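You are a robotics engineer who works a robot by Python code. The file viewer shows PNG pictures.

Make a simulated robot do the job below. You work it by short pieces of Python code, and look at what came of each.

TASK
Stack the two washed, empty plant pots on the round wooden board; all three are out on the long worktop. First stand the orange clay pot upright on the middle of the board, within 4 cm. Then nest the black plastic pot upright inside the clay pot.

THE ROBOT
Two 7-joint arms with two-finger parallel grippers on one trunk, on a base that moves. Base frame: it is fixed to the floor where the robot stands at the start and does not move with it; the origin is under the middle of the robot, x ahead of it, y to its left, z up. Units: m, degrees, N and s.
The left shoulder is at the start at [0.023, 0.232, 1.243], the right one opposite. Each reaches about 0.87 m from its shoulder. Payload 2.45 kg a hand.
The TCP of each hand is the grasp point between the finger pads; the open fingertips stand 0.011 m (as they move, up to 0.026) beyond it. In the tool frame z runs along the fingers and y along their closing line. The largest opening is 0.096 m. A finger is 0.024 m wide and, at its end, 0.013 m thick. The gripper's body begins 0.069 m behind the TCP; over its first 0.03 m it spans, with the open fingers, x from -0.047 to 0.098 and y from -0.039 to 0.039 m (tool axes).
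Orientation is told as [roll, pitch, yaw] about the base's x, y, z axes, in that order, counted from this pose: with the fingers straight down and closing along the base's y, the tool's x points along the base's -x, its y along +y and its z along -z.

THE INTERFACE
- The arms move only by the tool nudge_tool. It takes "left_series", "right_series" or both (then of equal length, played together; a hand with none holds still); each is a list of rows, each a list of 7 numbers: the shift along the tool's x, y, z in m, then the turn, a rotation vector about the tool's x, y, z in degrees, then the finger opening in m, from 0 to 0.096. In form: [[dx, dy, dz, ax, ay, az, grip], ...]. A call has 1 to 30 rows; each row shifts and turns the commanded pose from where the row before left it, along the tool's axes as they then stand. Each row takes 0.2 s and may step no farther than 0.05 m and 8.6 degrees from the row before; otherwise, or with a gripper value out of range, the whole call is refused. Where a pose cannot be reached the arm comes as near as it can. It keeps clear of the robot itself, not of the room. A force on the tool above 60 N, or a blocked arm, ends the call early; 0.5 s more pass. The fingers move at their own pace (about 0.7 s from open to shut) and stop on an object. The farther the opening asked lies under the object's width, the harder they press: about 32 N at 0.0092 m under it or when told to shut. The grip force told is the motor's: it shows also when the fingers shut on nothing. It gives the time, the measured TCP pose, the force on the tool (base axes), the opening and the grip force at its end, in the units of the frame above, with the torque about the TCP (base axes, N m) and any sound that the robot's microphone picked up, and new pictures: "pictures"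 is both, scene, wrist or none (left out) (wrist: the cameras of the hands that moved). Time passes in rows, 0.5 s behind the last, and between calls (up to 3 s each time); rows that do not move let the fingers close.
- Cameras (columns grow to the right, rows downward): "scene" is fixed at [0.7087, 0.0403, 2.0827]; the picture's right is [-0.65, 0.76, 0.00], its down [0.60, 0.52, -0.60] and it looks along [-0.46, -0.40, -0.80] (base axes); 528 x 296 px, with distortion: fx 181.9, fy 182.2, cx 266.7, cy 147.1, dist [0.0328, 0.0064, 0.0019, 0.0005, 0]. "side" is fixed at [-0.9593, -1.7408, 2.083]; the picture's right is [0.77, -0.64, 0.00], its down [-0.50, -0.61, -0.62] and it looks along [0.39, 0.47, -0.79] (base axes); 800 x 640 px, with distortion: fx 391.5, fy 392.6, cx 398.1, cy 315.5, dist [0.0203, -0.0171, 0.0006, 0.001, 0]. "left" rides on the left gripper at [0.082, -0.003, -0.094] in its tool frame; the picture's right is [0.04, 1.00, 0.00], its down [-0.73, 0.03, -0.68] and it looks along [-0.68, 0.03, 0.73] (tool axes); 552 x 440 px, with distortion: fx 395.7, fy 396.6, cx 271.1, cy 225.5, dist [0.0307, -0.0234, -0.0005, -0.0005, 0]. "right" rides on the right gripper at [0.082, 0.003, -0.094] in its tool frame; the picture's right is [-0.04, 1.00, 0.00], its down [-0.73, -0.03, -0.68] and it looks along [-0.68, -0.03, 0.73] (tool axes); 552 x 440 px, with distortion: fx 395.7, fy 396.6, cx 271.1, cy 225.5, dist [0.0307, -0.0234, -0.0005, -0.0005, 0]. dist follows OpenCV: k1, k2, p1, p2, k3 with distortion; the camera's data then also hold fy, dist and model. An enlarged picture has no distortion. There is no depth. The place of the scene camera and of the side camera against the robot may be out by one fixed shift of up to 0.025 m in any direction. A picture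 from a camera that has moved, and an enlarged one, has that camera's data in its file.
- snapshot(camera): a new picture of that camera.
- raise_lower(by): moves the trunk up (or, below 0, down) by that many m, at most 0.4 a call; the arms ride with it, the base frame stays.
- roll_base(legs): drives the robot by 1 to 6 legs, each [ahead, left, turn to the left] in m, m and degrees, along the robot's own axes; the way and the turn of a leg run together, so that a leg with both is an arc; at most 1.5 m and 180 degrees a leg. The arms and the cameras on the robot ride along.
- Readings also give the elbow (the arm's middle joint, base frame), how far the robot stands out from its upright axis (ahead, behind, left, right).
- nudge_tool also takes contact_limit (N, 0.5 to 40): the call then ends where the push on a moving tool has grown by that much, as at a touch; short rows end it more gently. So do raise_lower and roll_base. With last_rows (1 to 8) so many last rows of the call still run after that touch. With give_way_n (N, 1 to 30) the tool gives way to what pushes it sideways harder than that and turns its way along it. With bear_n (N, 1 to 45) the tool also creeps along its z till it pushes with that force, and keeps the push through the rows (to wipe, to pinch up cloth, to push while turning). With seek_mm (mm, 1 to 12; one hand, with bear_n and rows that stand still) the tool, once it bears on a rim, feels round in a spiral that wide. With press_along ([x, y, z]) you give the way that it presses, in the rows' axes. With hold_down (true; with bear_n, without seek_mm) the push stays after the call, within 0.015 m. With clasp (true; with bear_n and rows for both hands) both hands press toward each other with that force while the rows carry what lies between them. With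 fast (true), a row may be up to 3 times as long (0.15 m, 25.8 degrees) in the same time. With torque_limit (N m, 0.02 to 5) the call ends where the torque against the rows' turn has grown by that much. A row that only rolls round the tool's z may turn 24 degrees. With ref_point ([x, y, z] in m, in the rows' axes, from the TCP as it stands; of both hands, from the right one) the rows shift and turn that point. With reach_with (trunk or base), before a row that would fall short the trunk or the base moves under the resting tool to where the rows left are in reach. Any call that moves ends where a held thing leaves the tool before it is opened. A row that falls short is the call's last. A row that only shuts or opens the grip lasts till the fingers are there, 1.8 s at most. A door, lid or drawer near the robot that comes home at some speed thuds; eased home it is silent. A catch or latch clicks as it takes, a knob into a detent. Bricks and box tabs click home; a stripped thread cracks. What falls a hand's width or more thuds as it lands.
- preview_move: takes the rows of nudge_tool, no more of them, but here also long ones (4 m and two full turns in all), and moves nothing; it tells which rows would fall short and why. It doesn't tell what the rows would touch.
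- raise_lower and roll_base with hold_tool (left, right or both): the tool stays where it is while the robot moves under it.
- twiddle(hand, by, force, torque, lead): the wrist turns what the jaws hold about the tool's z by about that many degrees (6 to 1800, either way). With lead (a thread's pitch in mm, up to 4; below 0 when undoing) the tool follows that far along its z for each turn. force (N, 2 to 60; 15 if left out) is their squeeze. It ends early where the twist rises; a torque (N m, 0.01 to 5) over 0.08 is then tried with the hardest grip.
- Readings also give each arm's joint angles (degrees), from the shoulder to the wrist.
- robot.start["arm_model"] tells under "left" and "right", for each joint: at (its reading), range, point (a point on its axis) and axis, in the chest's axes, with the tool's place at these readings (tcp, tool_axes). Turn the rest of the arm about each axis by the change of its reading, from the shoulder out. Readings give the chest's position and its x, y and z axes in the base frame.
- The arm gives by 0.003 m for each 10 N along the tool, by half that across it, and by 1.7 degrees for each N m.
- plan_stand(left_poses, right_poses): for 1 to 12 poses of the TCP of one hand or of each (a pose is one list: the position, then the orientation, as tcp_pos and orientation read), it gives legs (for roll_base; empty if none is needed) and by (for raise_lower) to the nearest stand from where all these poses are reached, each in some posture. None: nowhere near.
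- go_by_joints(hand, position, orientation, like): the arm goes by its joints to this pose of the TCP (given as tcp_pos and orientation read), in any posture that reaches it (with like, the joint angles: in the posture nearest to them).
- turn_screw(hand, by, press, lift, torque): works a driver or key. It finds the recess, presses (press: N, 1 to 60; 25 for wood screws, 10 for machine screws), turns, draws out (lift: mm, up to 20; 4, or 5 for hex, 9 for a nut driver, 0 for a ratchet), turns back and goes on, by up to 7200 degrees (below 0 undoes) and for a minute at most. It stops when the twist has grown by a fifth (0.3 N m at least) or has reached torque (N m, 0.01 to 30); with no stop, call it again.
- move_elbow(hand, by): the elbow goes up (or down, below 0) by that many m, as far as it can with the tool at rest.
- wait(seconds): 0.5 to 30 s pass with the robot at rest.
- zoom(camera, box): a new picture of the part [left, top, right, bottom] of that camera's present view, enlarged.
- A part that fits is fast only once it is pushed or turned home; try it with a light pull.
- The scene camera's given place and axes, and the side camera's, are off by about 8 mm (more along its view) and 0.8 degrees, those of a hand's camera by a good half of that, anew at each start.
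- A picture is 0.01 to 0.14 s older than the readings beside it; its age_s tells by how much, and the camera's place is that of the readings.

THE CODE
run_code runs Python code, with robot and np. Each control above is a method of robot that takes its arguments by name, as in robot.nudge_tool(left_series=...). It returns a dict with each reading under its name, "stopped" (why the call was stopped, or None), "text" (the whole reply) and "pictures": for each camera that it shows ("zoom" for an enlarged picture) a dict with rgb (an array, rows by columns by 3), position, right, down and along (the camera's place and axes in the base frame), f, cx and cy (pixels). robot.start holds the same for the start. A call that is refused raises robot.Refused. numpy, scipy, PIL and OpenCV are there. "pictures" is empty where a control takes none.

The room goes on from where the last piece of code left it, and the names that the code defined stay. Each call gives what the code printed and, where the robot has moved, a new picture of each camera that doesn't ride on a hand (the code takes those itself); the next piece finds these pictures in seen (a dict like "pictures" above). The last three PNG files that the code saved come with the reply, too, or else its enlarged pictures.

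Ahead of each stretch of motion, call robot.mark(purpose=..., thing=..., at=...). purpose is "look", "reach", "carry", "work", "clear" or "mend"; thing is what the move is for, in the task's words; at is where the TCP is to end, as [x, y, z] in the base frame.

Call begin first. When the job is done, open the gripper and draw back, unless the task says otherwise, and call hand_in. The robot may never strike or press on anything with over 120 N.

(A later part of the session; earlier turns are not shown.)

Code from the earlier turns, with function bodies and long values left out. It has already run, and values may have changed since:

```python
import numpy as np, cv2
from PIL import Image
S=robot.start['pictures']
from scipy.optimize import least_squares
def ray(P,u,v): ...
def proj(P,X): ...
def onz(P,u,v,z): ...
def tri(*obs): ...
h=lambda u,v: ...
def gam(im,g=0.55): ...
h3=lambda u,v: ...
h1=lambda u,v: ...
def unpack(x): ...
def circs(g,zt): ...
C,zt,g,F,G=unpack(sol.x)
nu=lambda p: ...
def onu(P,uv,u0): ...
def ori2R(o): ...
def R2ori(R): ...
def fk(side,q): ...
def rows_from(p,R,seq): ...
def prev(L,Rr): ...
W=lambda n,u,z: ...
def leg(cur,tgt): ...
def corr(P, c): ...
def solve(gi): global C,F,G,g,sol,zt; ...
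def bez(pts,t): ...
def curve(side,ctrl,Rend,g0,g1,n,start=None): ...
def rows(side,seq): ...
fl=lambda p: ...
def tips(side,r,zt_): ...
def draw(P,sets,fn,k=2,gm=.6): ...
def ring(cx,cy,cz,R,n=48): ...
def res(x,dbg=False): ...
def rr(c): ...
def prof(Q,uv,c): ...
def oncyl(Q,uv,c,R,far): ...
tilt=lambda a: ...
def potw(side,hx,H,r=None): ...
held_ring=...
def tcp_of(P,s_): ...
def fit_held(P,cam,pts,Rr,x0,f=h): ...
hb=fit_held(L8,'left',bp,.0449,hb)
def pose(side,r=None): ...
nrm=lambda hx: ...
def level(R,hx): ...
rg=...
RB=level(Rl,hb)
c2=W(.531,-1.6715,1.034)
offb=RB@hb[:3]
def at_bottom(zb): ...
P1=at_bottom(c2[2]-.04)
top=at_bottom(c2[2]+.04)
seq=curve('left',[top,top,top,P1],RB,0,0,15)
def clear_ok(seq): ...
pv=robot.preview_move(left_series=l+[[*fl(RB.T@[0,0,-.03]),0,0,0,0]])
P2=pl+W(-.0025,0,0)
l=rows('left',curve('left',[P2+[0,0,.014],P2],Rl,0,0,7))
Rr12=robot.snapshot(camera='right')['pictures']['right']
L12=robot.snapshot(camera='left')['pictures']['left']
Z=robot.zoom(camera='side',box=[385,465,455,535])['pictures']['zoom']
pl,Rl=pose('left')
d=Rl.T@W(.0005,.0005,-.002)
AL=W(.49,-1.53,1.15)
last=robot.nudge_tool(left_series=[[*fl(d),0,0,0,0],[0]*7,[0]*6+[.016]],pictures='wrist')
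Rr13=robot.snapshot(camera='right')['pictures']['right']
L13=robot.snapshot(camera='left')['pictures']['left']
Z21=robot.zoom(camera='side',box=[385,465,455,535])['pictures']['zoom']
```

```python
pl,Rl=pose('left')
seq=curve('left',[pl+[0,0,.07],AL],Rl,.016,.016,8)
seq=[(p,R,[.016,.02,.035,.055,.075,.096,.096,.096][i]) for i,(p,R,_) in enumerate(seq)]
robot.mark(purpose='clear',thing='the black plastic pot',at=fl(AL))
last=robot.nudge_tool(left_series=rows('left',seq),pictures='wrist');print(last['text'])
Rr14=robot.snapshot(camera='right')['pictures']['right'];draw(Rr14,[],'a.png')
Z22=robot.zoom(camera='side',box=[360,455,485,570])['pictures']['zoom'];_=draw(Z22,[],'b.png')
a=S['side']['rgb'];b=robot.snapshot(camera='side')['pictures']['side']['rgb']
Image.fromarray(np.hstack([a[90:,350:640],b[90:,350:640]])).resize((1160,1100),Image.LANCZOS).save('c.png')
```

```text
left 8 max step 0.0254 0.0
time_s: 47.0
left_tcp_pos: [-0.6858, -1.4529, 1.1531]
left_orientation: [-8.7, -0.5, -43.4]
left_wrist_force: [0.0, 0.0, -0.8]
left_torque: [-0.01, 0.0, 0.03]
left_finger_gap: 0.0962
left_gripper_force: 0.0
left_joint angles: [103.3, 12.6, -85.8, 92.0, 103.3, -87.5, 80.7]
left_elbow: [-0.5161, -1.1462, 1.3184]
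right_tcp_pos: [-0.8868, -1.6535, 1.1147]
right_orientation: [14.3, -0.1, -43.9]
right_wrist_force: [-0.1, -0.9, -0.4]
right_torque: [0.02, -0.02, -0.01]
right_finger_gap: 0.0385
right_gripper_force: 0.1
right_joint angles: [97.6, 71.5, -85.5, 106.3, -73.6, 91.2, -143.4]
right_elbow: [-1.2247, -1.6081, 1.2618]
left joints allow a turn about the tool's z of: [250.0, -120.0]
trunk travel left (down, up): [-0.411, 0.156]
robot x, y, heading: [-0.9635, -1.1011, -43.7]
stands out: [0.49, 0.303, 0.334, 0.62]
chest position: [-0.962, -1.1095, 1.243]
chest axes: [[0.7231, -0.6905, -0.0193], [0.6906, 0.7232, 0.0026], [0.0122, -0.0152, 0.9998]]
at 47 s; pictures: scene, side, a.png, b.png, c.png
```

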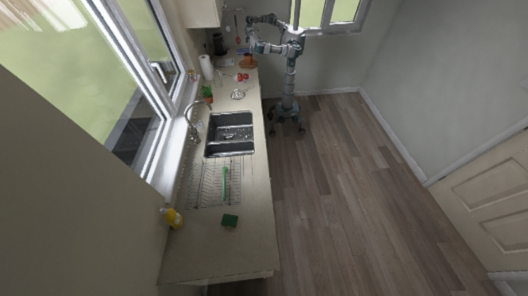

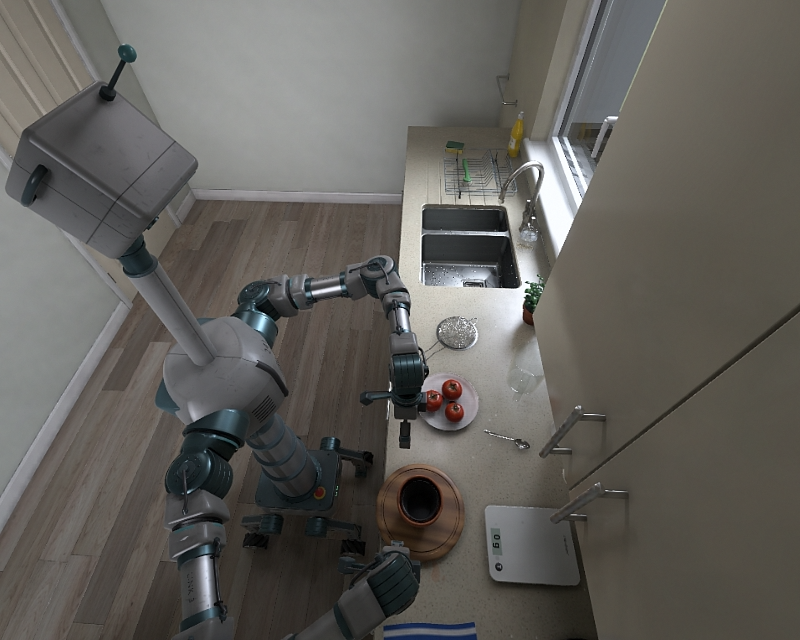

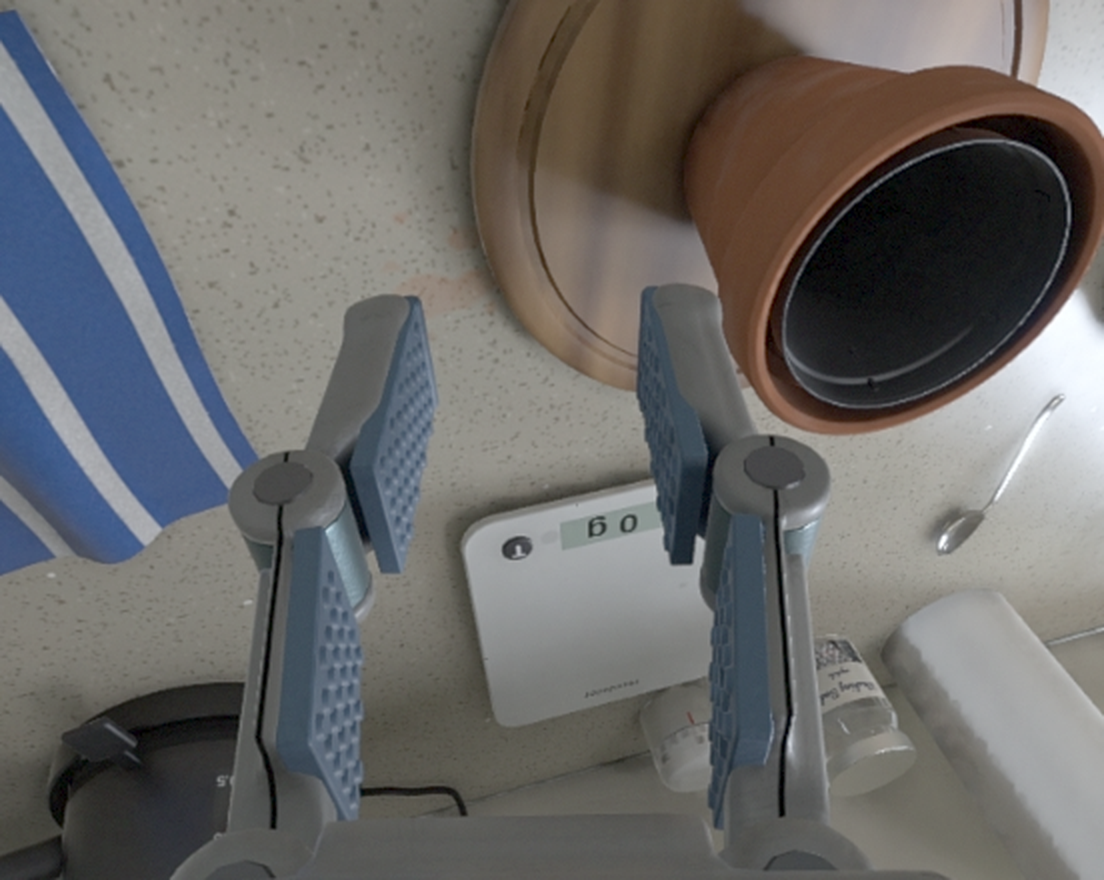

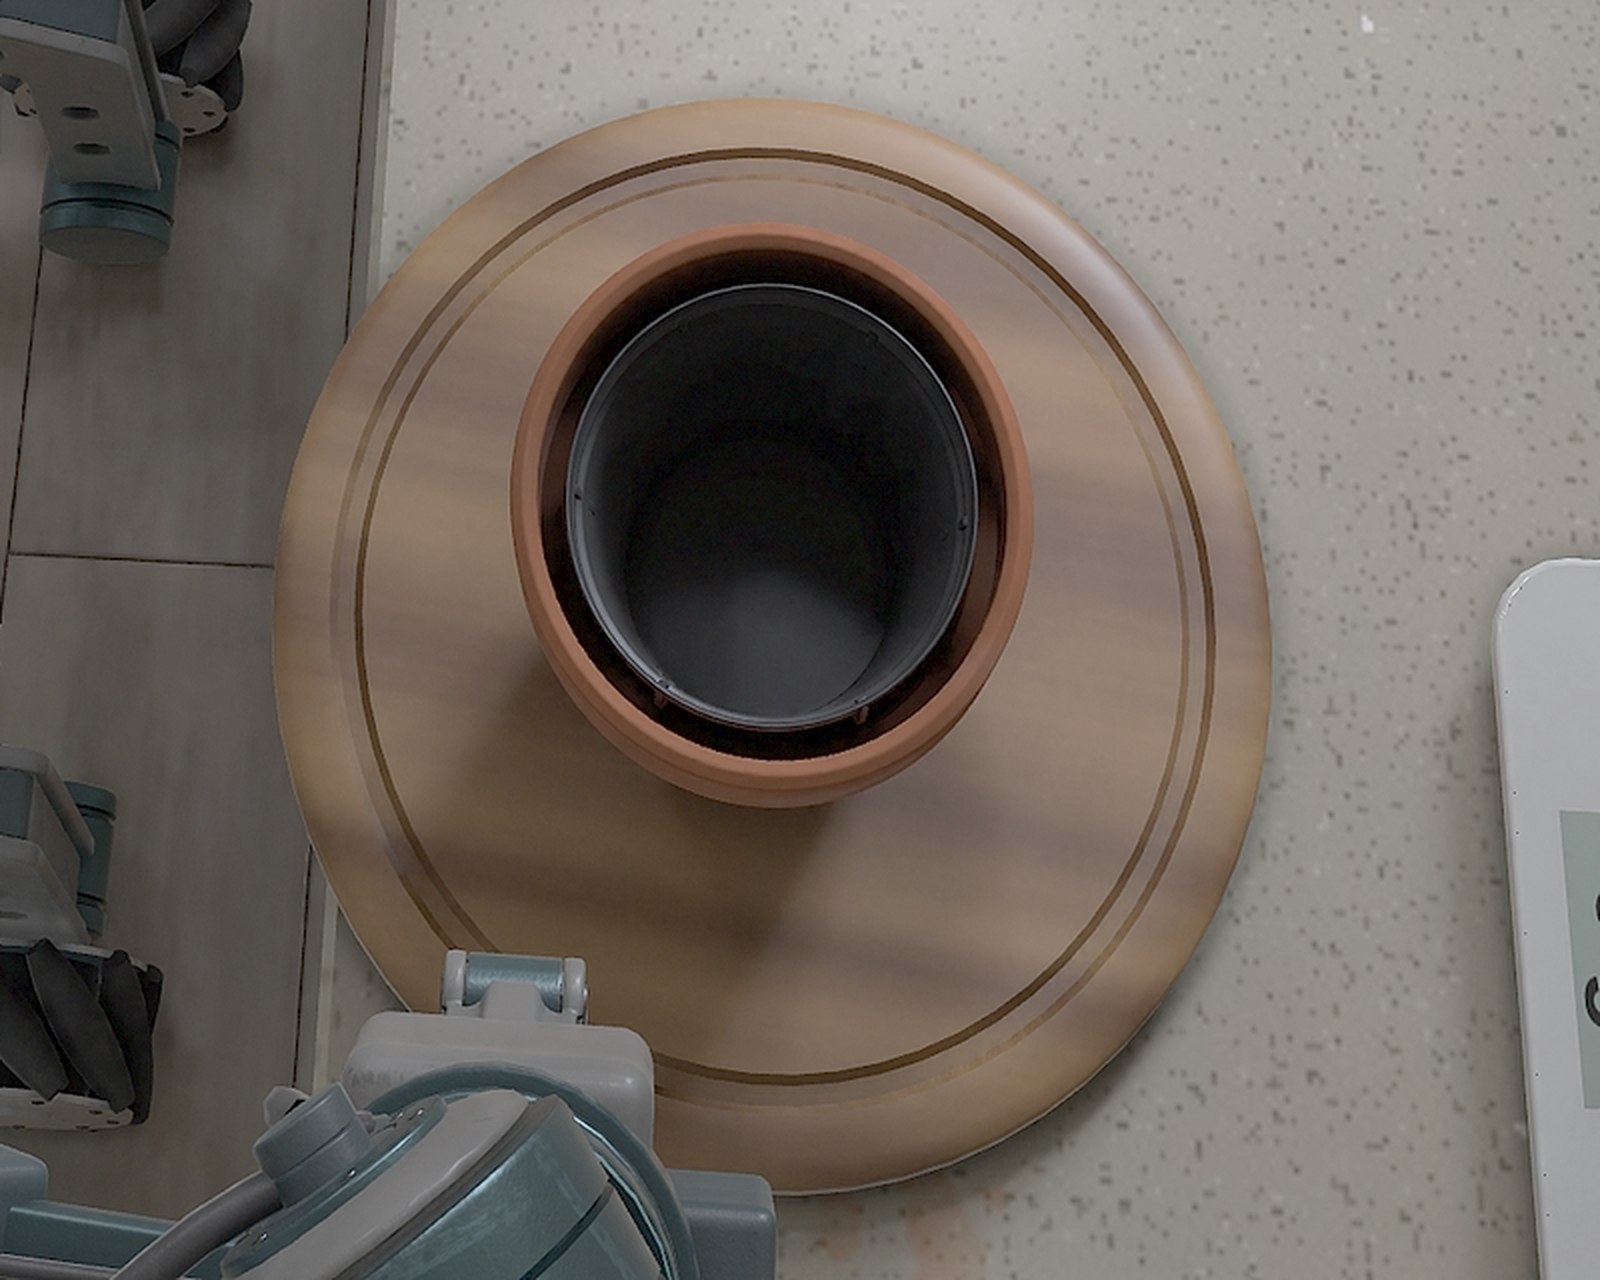

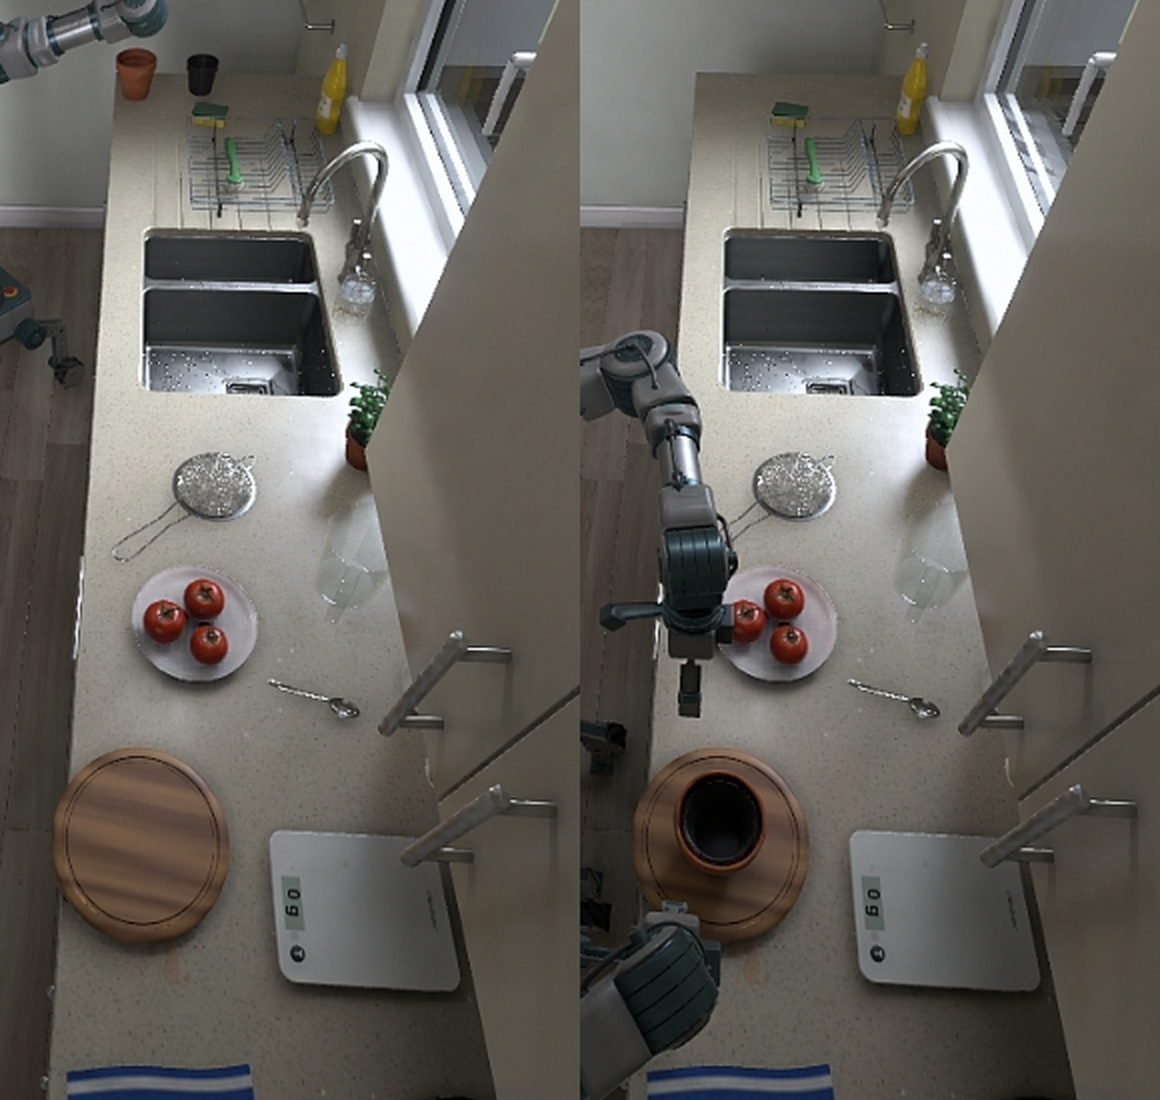

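```python
Q=corr(Z22,C['side'])
def cfit(ps,z):
    X=np.array([onz(Q,*h(*p),z)[:2] for p in ps]);s=least_squares(lambda x:np.hypot(*(X-x[:2]).T)-x[2],[*X.mean(0),.05]);return s.x
b_=cfit([(765,152),(1211,630),(790,1105),(336,600),(1100,322),(1110,938)],.928)
c_=cfit([(770,223),(511,500),(1033,510),(770,787)],1.033)
k_=cfit([(770,284),(567,505),(977,505),(770,730)],1.034)
print(nu(b_),nu(c_),nu(k_),'clay-board',np.hypot(*(b_-c_)[:2]),'black-clay',np.hypot(*(k_-c_)[:2]))
x=fit_held(Rr14,'right',[(782,335),(797,277),(835,222),(890,173),(950,145),(1000,140),(1050,162),(1071,215),(1055,278),(1010,340),(950,385),(870,409),(810,391)],.0445,[-.05,.12,.11,0,-.25])
print(potw('right',x,.0835))
```

```text
[ 0.5302 -1.6691  0.1045] [ 0.5262 -1.6699  0.0578] [ 0.5262 -1.6714  0.0455] clay-board 0.004121593609435552 black-clay 0.0014273297378930277
[-0.0479  0.1157  0.1125 -0.0252 -0.2087] [ -1.4449 -11.7899] 0.5
(array([ 0.5306, -1.673 ,  1.035 ]), array([ 0.533 , -1.6694,  0.9516]), array([1.6395, 2.496 ]))
at 47 s; pictures: none, as the robot has not moved
```

Request:
hand_in()

```text
Handed in.
```

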